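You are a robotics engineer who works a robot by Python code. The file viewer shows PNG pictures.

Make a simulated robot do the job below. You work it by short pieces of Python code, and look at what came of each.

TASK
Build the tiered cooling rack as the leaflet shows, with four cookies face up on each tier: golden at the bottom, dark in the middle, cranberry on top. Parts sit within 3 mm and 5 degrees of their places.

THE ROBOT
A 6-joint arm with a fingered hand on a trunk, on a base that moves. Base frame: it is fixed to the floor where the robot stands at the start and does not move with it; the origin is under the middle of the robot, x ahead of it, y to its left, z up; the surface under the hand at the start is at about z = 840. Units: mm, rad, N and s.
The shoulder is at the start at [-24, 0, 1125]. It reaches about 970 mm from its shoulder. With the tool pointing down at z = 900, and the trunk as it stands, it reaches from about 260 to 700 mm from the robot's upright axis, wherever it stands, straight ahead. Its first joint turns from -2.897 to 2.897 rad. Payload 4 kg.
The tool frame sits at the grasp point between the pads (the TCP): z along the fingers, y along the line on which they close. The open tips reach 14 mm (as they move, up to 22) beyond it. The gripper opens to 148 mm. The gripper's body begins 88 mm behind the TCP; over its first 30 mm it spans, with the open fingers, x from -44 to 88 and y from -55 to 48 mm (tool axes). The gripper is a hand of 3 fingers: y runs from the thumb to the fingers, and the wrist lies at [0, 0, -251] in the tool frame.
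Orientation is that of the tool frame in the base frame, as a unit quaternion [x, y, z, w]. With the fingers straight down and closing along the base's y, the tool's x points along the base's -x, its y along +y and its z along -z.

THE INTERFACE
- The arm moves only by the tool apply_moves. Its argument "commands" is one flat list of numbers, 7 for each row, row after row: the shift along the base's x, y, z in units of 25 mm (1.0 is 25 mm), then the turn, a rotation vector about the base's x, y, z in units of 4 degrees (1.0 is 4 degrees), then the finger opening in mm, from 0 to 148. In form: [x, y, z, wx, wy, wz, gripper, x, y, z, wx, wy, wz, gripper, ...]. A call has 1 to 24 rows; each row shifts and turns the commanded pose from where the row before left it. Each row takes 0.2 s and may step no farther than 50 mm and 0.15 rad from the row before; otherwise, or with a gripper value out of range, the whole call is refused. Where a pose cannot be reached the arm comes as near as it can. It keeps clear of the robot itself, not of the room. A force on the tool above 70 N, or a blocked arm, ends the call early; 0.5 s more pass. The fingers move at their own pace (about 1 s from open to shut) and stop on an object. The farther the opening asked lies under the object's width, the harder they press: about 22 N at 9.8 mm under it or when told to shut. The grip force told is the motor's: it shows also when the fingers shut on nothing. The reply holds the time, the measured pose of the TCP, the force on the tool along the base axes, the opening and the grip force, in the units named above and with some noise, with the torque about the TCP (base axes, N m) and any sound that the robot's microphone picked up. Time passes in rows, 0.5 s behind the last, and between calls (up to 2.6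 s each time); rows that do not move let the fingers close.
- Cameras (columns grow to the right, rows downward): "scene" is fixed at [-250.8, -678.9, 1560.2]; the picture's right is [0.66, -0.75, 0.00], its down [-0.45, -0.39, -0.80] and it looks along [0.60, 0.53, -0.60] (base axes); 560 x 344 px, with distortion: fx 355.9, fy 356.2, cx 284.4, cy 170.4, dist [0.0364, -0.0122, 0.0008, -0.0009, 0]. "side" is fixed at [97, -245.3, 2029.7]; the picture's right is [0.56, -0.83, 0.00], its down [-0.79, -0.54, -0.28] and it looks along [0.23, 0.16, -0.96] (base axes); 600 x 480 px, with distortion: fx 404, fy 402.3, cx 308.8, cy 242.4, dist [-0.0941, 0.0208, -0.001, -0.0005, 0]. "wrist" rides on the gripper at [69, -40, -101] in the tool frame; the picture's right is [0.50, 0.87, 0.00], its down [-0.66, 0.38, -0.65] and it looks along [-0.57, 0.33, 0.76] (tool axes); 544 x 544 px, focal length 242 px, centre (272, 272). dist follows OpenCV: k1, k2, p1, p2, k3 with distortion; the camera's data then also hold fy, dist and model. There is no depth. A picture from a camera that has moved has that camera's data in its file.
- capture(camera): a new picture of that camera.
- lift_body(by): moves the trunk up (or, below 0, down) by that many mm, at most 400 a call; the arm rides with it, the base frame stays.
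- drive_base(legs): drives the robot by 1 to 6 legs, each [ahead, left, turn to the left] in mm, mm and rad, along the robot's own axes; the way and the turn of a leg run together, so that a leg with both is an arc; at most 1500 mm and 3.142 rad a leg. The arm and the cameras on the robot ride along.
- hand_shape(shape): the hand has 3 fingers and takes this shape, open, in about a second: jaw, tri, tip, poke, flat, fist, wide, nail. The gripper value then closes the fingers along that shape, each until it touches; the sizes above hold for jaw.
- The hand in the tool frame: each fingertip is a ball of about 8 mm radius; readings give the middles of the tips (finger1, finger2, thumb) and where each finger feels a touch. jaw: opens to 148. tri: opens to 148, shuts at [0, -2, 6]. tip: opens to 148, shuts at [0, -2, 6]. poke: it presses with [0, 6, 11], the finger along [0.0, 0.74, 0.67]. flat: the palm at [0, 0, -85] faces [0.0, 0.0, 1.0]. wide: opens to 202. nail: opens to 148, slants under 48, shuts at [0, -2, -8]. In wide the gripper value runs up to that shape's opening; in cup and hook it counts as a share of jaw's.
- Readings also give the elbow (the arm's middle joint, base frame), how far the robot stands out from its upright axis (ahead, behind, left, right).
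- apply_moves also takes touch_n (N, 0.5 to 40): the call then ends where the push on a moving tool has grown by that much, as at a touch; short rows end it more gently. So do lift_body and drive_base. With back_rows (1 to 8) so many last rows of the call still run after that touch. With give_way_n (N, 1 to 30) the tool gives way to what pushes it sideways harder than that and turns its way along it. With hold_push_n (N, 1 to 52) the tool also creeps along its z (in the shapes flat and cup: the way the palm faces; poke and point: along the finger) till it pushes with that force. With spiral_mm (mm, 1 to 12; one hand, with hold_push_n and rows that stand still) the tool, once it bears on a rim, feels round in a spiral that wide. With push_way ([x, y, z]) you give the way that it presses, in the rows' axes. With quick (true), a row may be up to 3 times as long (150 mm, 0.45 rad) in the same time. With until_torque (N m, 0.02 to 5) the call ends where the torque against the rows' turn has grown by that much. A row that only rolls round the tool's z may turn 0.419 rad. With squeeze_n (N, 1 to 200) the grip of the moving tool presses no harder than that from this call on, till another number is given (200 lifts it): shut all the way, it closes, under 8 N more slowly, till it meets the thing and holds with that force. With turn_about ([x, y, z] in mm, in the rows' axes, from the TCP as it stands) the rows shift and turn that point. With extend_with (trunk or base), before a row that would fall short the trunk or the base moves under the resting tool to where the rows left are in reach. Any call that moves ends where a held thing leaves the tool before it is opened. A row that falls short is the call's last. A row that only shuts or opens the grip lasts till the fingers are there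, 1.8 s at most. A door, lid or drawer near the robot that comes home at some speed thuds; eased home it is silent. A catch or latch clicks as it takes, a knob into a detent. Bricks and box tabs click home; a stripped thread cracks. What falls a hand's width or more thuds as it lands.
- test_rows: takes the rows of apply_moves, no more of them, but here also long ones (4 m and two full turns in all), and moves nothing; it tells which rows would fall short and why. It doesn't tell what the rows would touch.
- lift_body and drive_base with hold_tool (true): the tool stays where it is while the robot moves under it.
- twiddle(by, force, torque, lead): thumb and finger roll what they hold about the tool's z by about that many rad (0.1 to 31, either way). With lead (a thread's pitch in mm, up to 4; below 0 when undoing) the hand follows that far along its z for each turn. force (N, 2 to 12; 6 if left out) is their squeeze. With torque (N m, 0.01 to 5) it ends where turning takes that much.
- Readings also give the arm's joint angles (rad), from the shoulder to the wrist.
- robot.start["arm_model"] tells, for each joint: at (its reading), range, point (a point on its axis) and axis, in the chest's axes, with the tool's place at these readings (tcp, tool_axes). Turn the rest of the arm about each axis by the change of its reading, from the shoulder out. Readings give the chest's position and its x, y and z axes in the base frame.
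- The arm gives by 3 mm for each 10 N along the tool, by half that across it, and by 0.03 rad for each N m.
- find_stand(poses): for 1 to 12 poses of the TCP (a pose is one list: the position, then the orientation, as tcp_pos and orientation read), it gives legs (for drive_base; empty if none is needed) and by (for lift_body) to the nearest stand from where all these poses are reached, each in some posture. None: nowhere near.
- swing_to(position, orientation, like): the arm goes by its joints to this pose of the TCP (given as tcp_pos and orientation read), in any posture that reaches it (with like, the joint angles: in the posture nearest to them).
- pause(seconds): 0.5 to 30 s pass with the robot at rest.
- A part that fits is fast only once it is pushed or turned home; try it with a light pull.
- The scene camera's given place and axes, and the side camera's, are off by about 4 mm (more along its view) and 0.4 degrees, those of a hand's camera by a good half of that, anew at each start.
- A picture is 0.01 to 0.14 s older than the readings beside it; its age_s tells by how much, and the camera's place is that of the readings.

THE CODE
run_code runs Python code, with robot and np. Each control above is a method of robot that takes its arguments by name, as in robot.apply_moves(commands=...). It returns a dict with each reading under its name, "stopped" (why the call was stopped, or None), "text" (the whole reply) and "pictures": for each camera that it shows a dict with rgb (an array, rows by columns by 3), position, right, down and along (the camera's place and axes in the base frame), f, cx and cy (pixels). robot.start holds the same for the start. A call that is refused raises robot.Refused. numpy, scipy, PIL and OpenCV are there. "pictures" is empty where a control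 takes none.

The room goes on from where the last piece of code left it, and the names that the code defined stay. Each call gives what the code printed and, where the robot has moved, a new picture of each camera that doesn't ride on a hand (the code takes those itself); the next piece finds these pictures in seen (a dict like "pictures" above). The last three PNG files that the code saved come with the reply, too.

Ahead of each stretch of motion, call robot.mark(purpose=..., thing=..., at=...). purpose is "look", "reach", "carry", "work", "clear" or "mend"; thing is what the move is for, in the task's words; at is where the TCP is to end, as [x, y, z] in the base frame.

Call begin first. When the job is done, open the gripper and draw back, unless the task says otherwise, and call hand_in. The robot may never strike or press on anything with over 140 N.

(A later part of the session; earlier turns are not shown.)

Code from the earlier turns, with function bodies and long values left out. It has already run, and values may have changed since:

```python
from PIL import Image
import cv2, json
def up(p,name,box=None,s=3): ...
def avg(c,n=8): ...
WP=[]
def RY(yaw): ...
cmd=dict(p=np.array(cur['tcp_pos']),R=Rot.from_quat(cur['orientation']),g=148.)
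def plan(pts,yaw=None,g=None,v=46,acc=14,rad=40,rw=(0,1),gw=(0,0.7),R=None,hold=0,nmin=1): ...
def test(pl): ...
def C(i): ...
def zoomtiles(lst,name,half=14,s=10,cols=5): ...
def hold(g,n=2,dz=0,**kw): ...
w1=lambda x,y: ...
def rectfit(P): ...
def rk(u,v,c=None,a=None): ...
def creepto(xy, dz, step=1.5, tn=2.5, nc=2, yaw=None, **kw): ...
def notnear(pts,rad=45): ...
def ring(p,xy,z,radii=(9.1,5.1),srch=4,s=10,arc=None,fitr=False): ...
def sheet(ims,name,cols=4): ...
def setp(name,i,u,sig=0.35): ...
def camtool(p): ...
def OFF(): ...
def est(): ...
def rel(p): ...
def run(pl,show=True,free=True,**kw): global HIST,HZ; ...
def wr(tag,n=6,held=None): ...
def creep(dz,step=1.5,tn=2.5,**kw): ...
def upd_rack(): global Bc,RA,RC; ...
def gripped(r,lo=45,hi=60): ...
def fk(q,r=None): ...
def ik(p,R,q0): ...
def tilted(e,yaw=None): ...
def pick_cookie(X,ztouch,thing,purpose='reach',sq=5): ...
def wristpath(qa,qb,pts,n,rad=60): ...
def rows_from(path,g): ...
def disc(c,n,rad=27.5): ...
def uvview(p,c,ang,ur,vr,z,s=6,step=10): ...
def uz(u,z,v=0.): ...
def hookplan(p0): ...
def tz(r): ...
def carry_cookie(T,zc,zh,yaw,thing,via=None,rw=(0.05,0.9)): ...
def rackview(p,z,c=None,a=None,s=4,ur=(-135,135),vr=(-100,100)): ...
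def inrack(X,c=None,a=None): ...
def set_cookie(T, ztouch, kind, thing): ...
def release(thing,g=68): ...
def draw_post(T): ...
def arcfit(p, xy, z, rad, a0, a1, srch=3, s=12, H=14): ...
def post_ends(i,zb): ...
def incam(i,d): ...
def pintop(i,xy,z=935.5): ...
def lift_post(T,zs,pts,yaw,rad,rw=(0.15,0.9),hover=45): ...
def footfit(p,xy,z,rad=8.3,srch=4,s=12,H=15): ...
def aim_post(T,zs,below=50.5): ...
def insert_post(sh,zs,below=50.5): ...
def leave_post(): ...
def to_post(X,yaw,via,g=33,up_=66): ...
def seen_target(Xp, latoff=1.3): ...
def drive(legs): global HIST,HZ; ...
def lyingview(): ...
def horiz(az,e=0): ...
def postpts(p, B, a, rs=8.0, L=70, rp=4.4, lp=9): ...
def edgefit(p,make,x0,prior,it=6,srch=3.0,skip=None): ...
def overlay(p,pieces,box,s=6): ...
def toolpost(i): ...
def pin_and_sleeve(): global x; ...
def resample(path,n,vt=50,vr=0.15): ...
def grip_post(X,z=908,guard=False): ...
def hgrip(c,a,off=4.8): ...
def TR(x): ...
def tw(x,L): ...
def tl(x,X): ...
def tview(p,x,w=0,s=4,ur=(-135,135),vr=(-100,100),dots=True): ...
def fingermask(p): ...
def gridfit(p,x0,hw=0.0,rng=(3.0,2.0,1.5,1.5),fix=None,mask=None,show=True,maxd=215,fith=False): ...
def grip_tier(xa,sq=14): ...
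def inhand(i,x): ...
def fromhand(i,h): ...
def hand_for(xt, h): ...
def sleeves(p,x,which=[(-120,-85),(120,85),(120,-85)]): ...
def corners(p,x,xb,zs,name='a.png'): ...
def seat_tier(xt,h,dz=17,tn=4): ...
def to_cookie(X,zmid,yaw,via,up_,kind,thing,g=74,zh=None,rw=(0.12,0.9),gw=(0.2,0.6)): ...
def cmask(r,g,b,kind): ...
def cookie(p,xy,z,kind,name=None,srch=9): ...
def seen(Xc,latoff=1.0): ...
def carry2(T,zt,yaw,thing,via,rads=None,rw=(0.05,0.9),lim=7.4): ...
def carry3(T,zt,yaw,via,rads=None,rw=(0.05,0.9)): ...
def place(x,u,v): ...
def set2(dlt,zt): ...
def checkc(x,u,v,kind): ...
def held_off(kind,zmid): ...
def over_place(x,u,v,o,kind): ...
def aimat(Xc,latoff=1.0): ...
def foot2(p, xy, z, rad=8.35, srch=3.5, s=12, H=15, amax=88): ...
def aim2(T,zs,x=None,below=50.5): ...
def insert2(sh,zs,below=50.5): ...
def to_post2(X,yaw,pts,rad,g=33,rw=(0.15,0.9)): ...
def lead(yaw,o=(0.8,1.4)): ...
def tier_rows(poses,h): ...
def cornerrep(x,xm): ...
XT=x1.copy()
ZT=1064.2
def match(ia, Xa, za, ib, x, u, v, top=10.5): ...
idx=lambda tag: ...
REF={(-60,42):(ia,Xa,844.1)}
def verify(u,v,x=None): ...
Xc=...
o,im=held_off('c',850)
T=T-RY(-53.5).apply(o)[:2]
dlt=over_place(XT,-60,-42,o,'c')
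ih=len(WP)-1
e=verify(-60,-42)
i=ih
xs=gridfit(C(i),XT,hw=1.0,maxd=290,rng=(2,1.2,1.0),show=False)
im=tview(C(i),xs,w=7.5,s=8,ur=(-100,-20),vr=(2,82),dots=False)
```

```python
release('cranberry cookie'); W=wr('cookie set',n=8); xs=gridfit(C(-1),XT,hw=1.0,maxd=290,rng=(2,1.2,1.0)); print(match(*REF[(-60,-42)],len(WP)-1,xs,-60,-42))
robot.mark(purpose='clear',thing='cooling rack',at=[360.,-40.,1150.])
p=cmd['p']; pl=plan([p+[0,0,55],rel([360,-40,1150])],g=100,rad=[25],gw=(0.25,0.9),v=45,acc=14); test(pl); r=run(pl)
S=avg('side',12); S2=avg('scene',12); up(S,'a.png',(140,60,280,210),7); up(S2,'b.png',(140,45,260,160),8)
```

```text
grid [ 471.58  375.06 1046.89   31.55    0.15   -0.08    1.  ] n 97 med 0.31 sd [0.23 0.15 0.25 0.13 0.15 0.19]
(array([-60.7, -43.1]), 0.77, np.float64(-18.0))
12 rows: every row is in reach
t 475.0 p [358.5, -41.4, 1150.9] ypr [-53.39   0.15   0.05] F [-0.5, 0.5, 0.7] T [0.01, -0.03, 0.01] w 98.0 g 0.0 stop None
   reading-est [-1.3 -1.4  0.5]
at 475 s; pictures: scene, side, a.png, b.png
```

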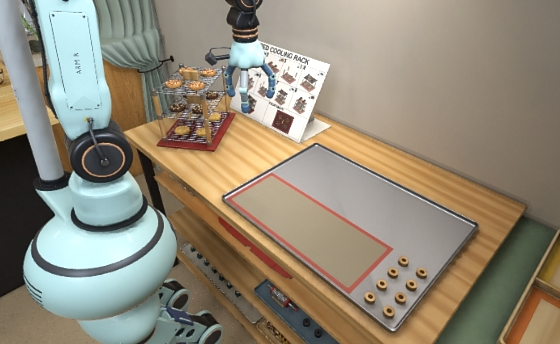

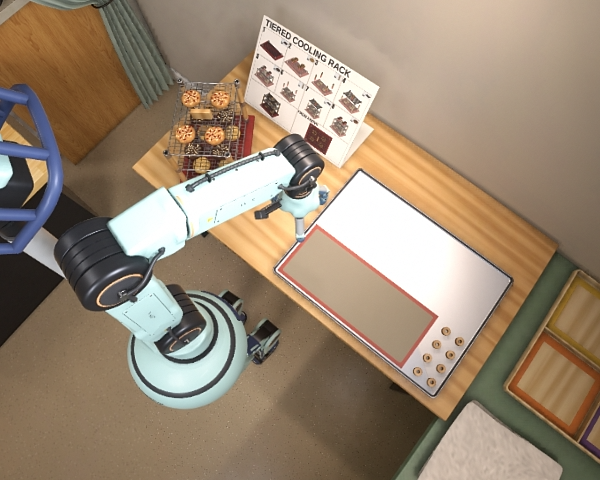

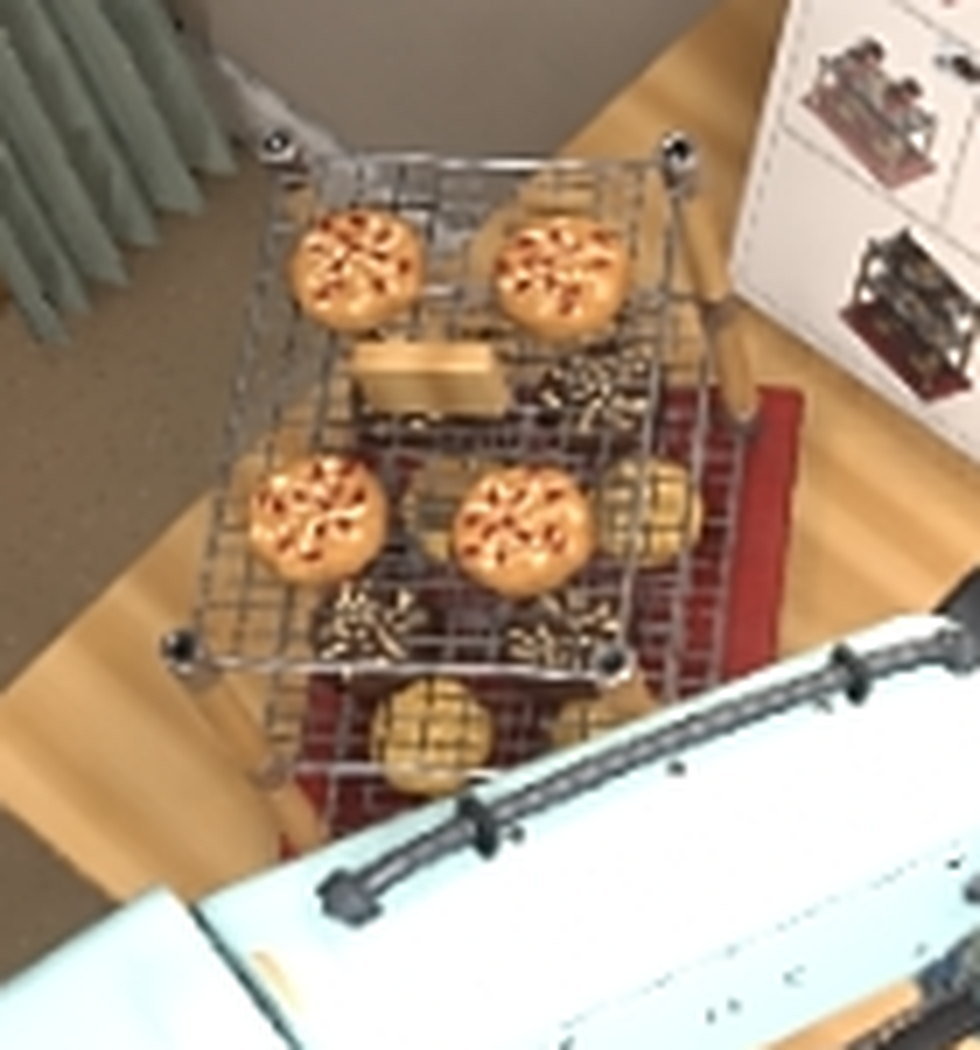

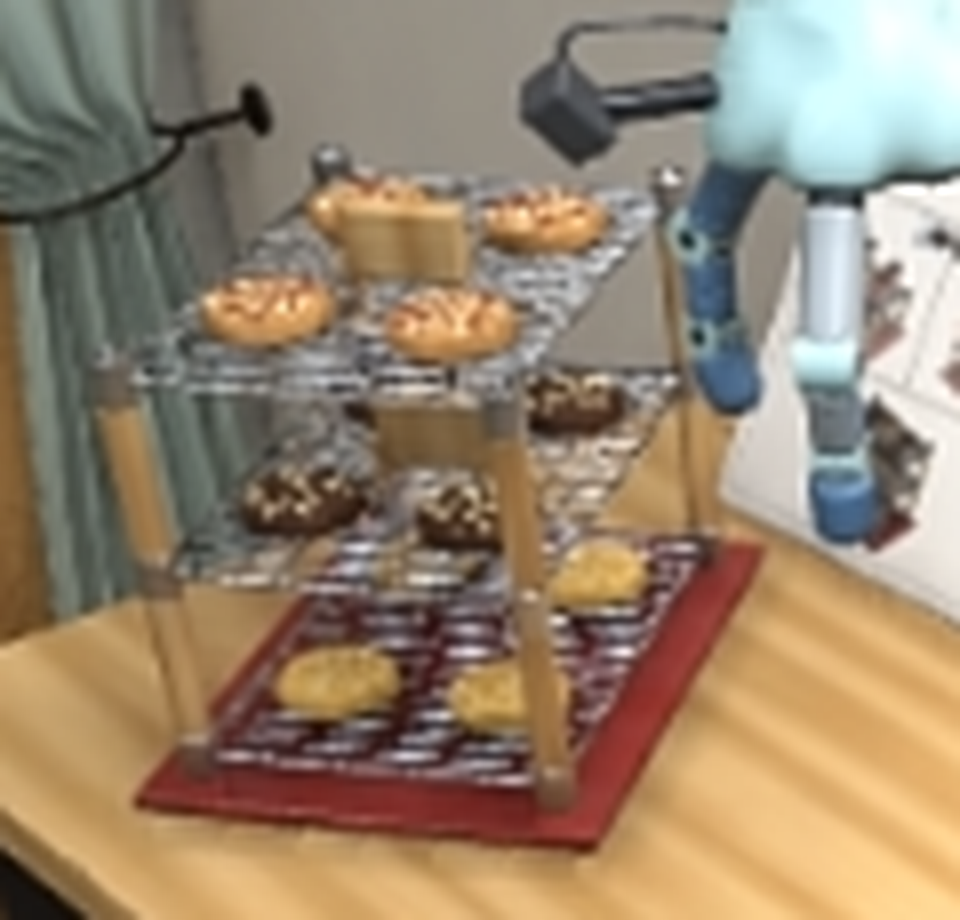

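```python
W=wr('final',n=10)
a=np.array(Image.fromarray(robot.start['pictures']['scene']['rgb']).resize((840,516),Image.LANCZOS)); b=np.array(Image.fromarray(S2['rgb']).resize((840,516),Image.LANCZOS))
Image.fromarray(np.vstack([a,b])).save('a.png')
i=idx('tier B over posts')[0]; j=idx('tier over posts')[0]
im1=np.array(Image.fromarray(WP[i]['rgb'][::-1,::-1]).crop((80,100,400,290)).resize((1280,760),Image.LANCZOS))
Image.fromarray(im1).save('b.png'); up(avg('side',12),'c.png',(235,5,390,175),6)
```

```text
at 475 s; pictures: a.png, b.png, c.png
```

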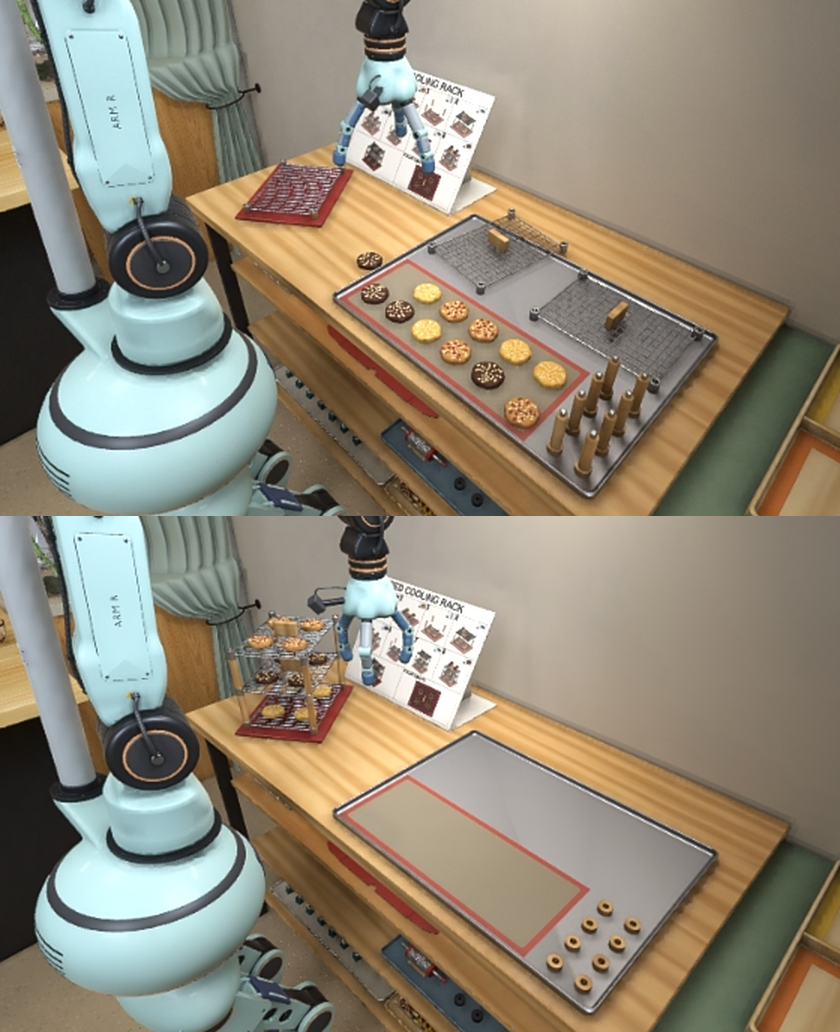

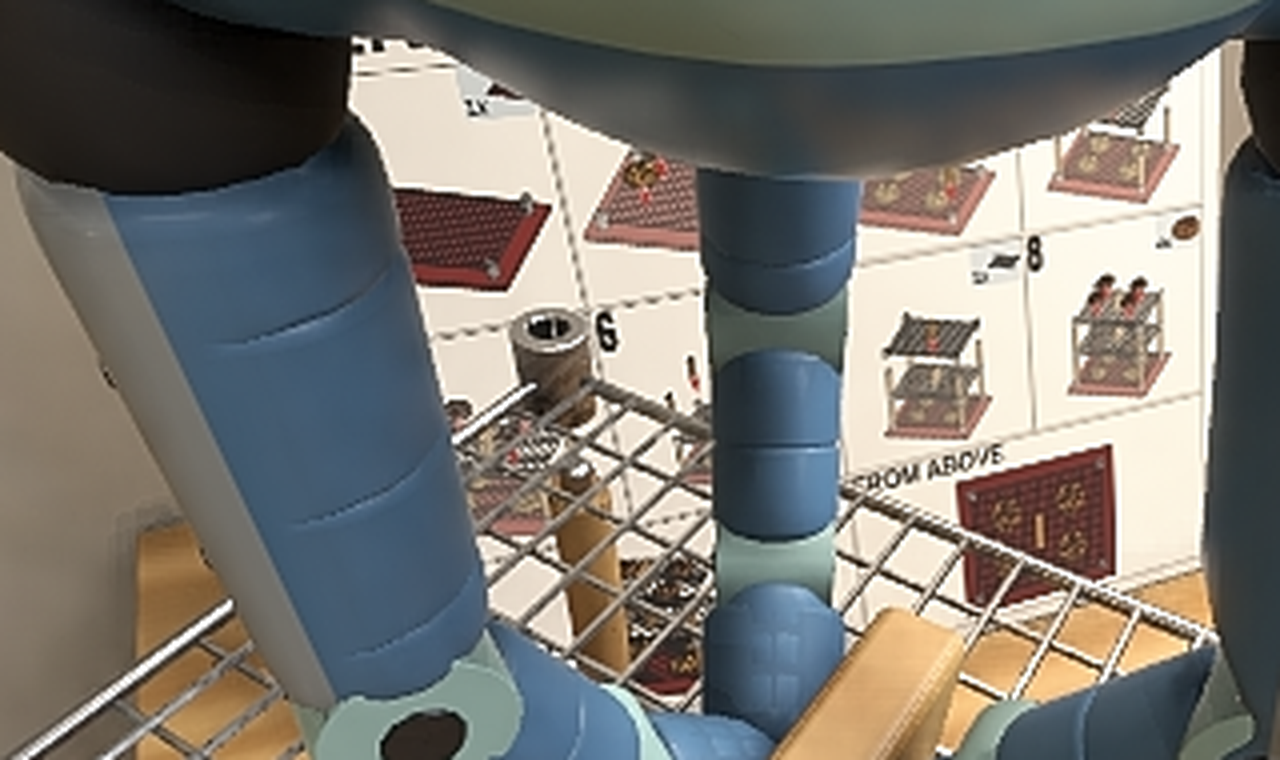

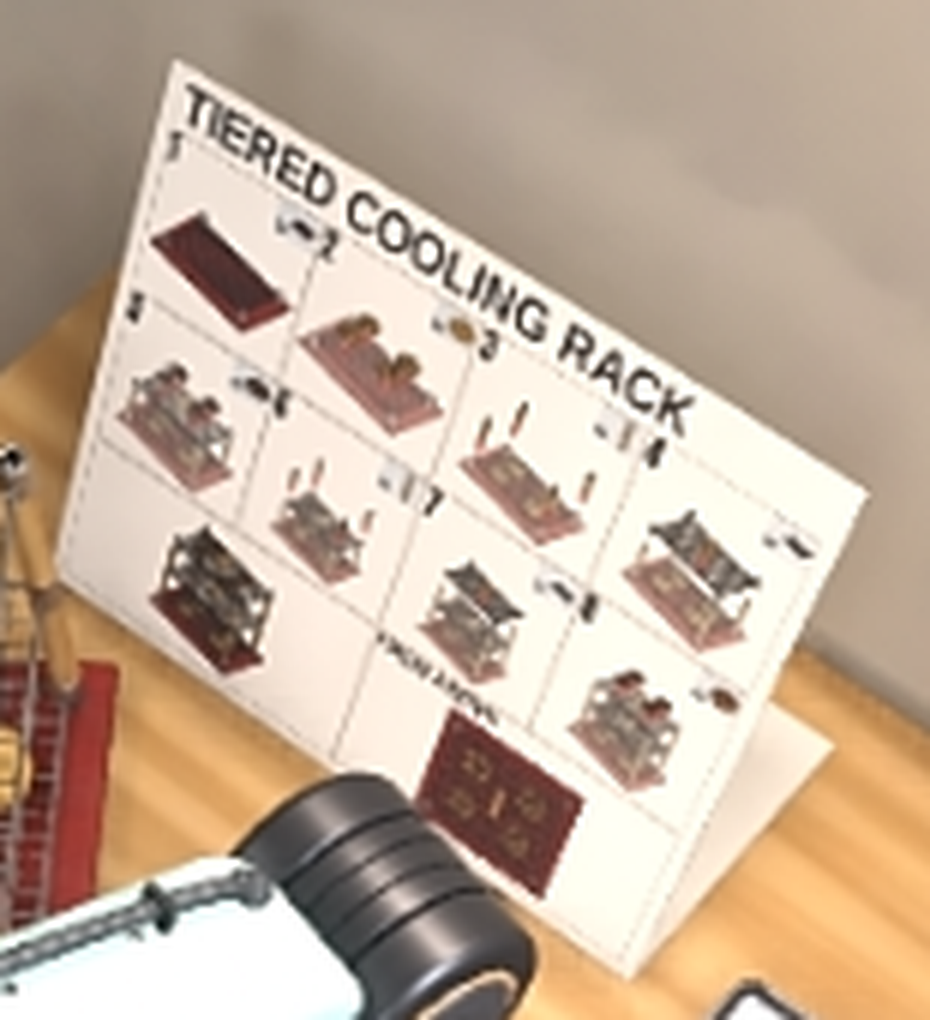

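Request:
hand_in()

```text
Handed in.
```

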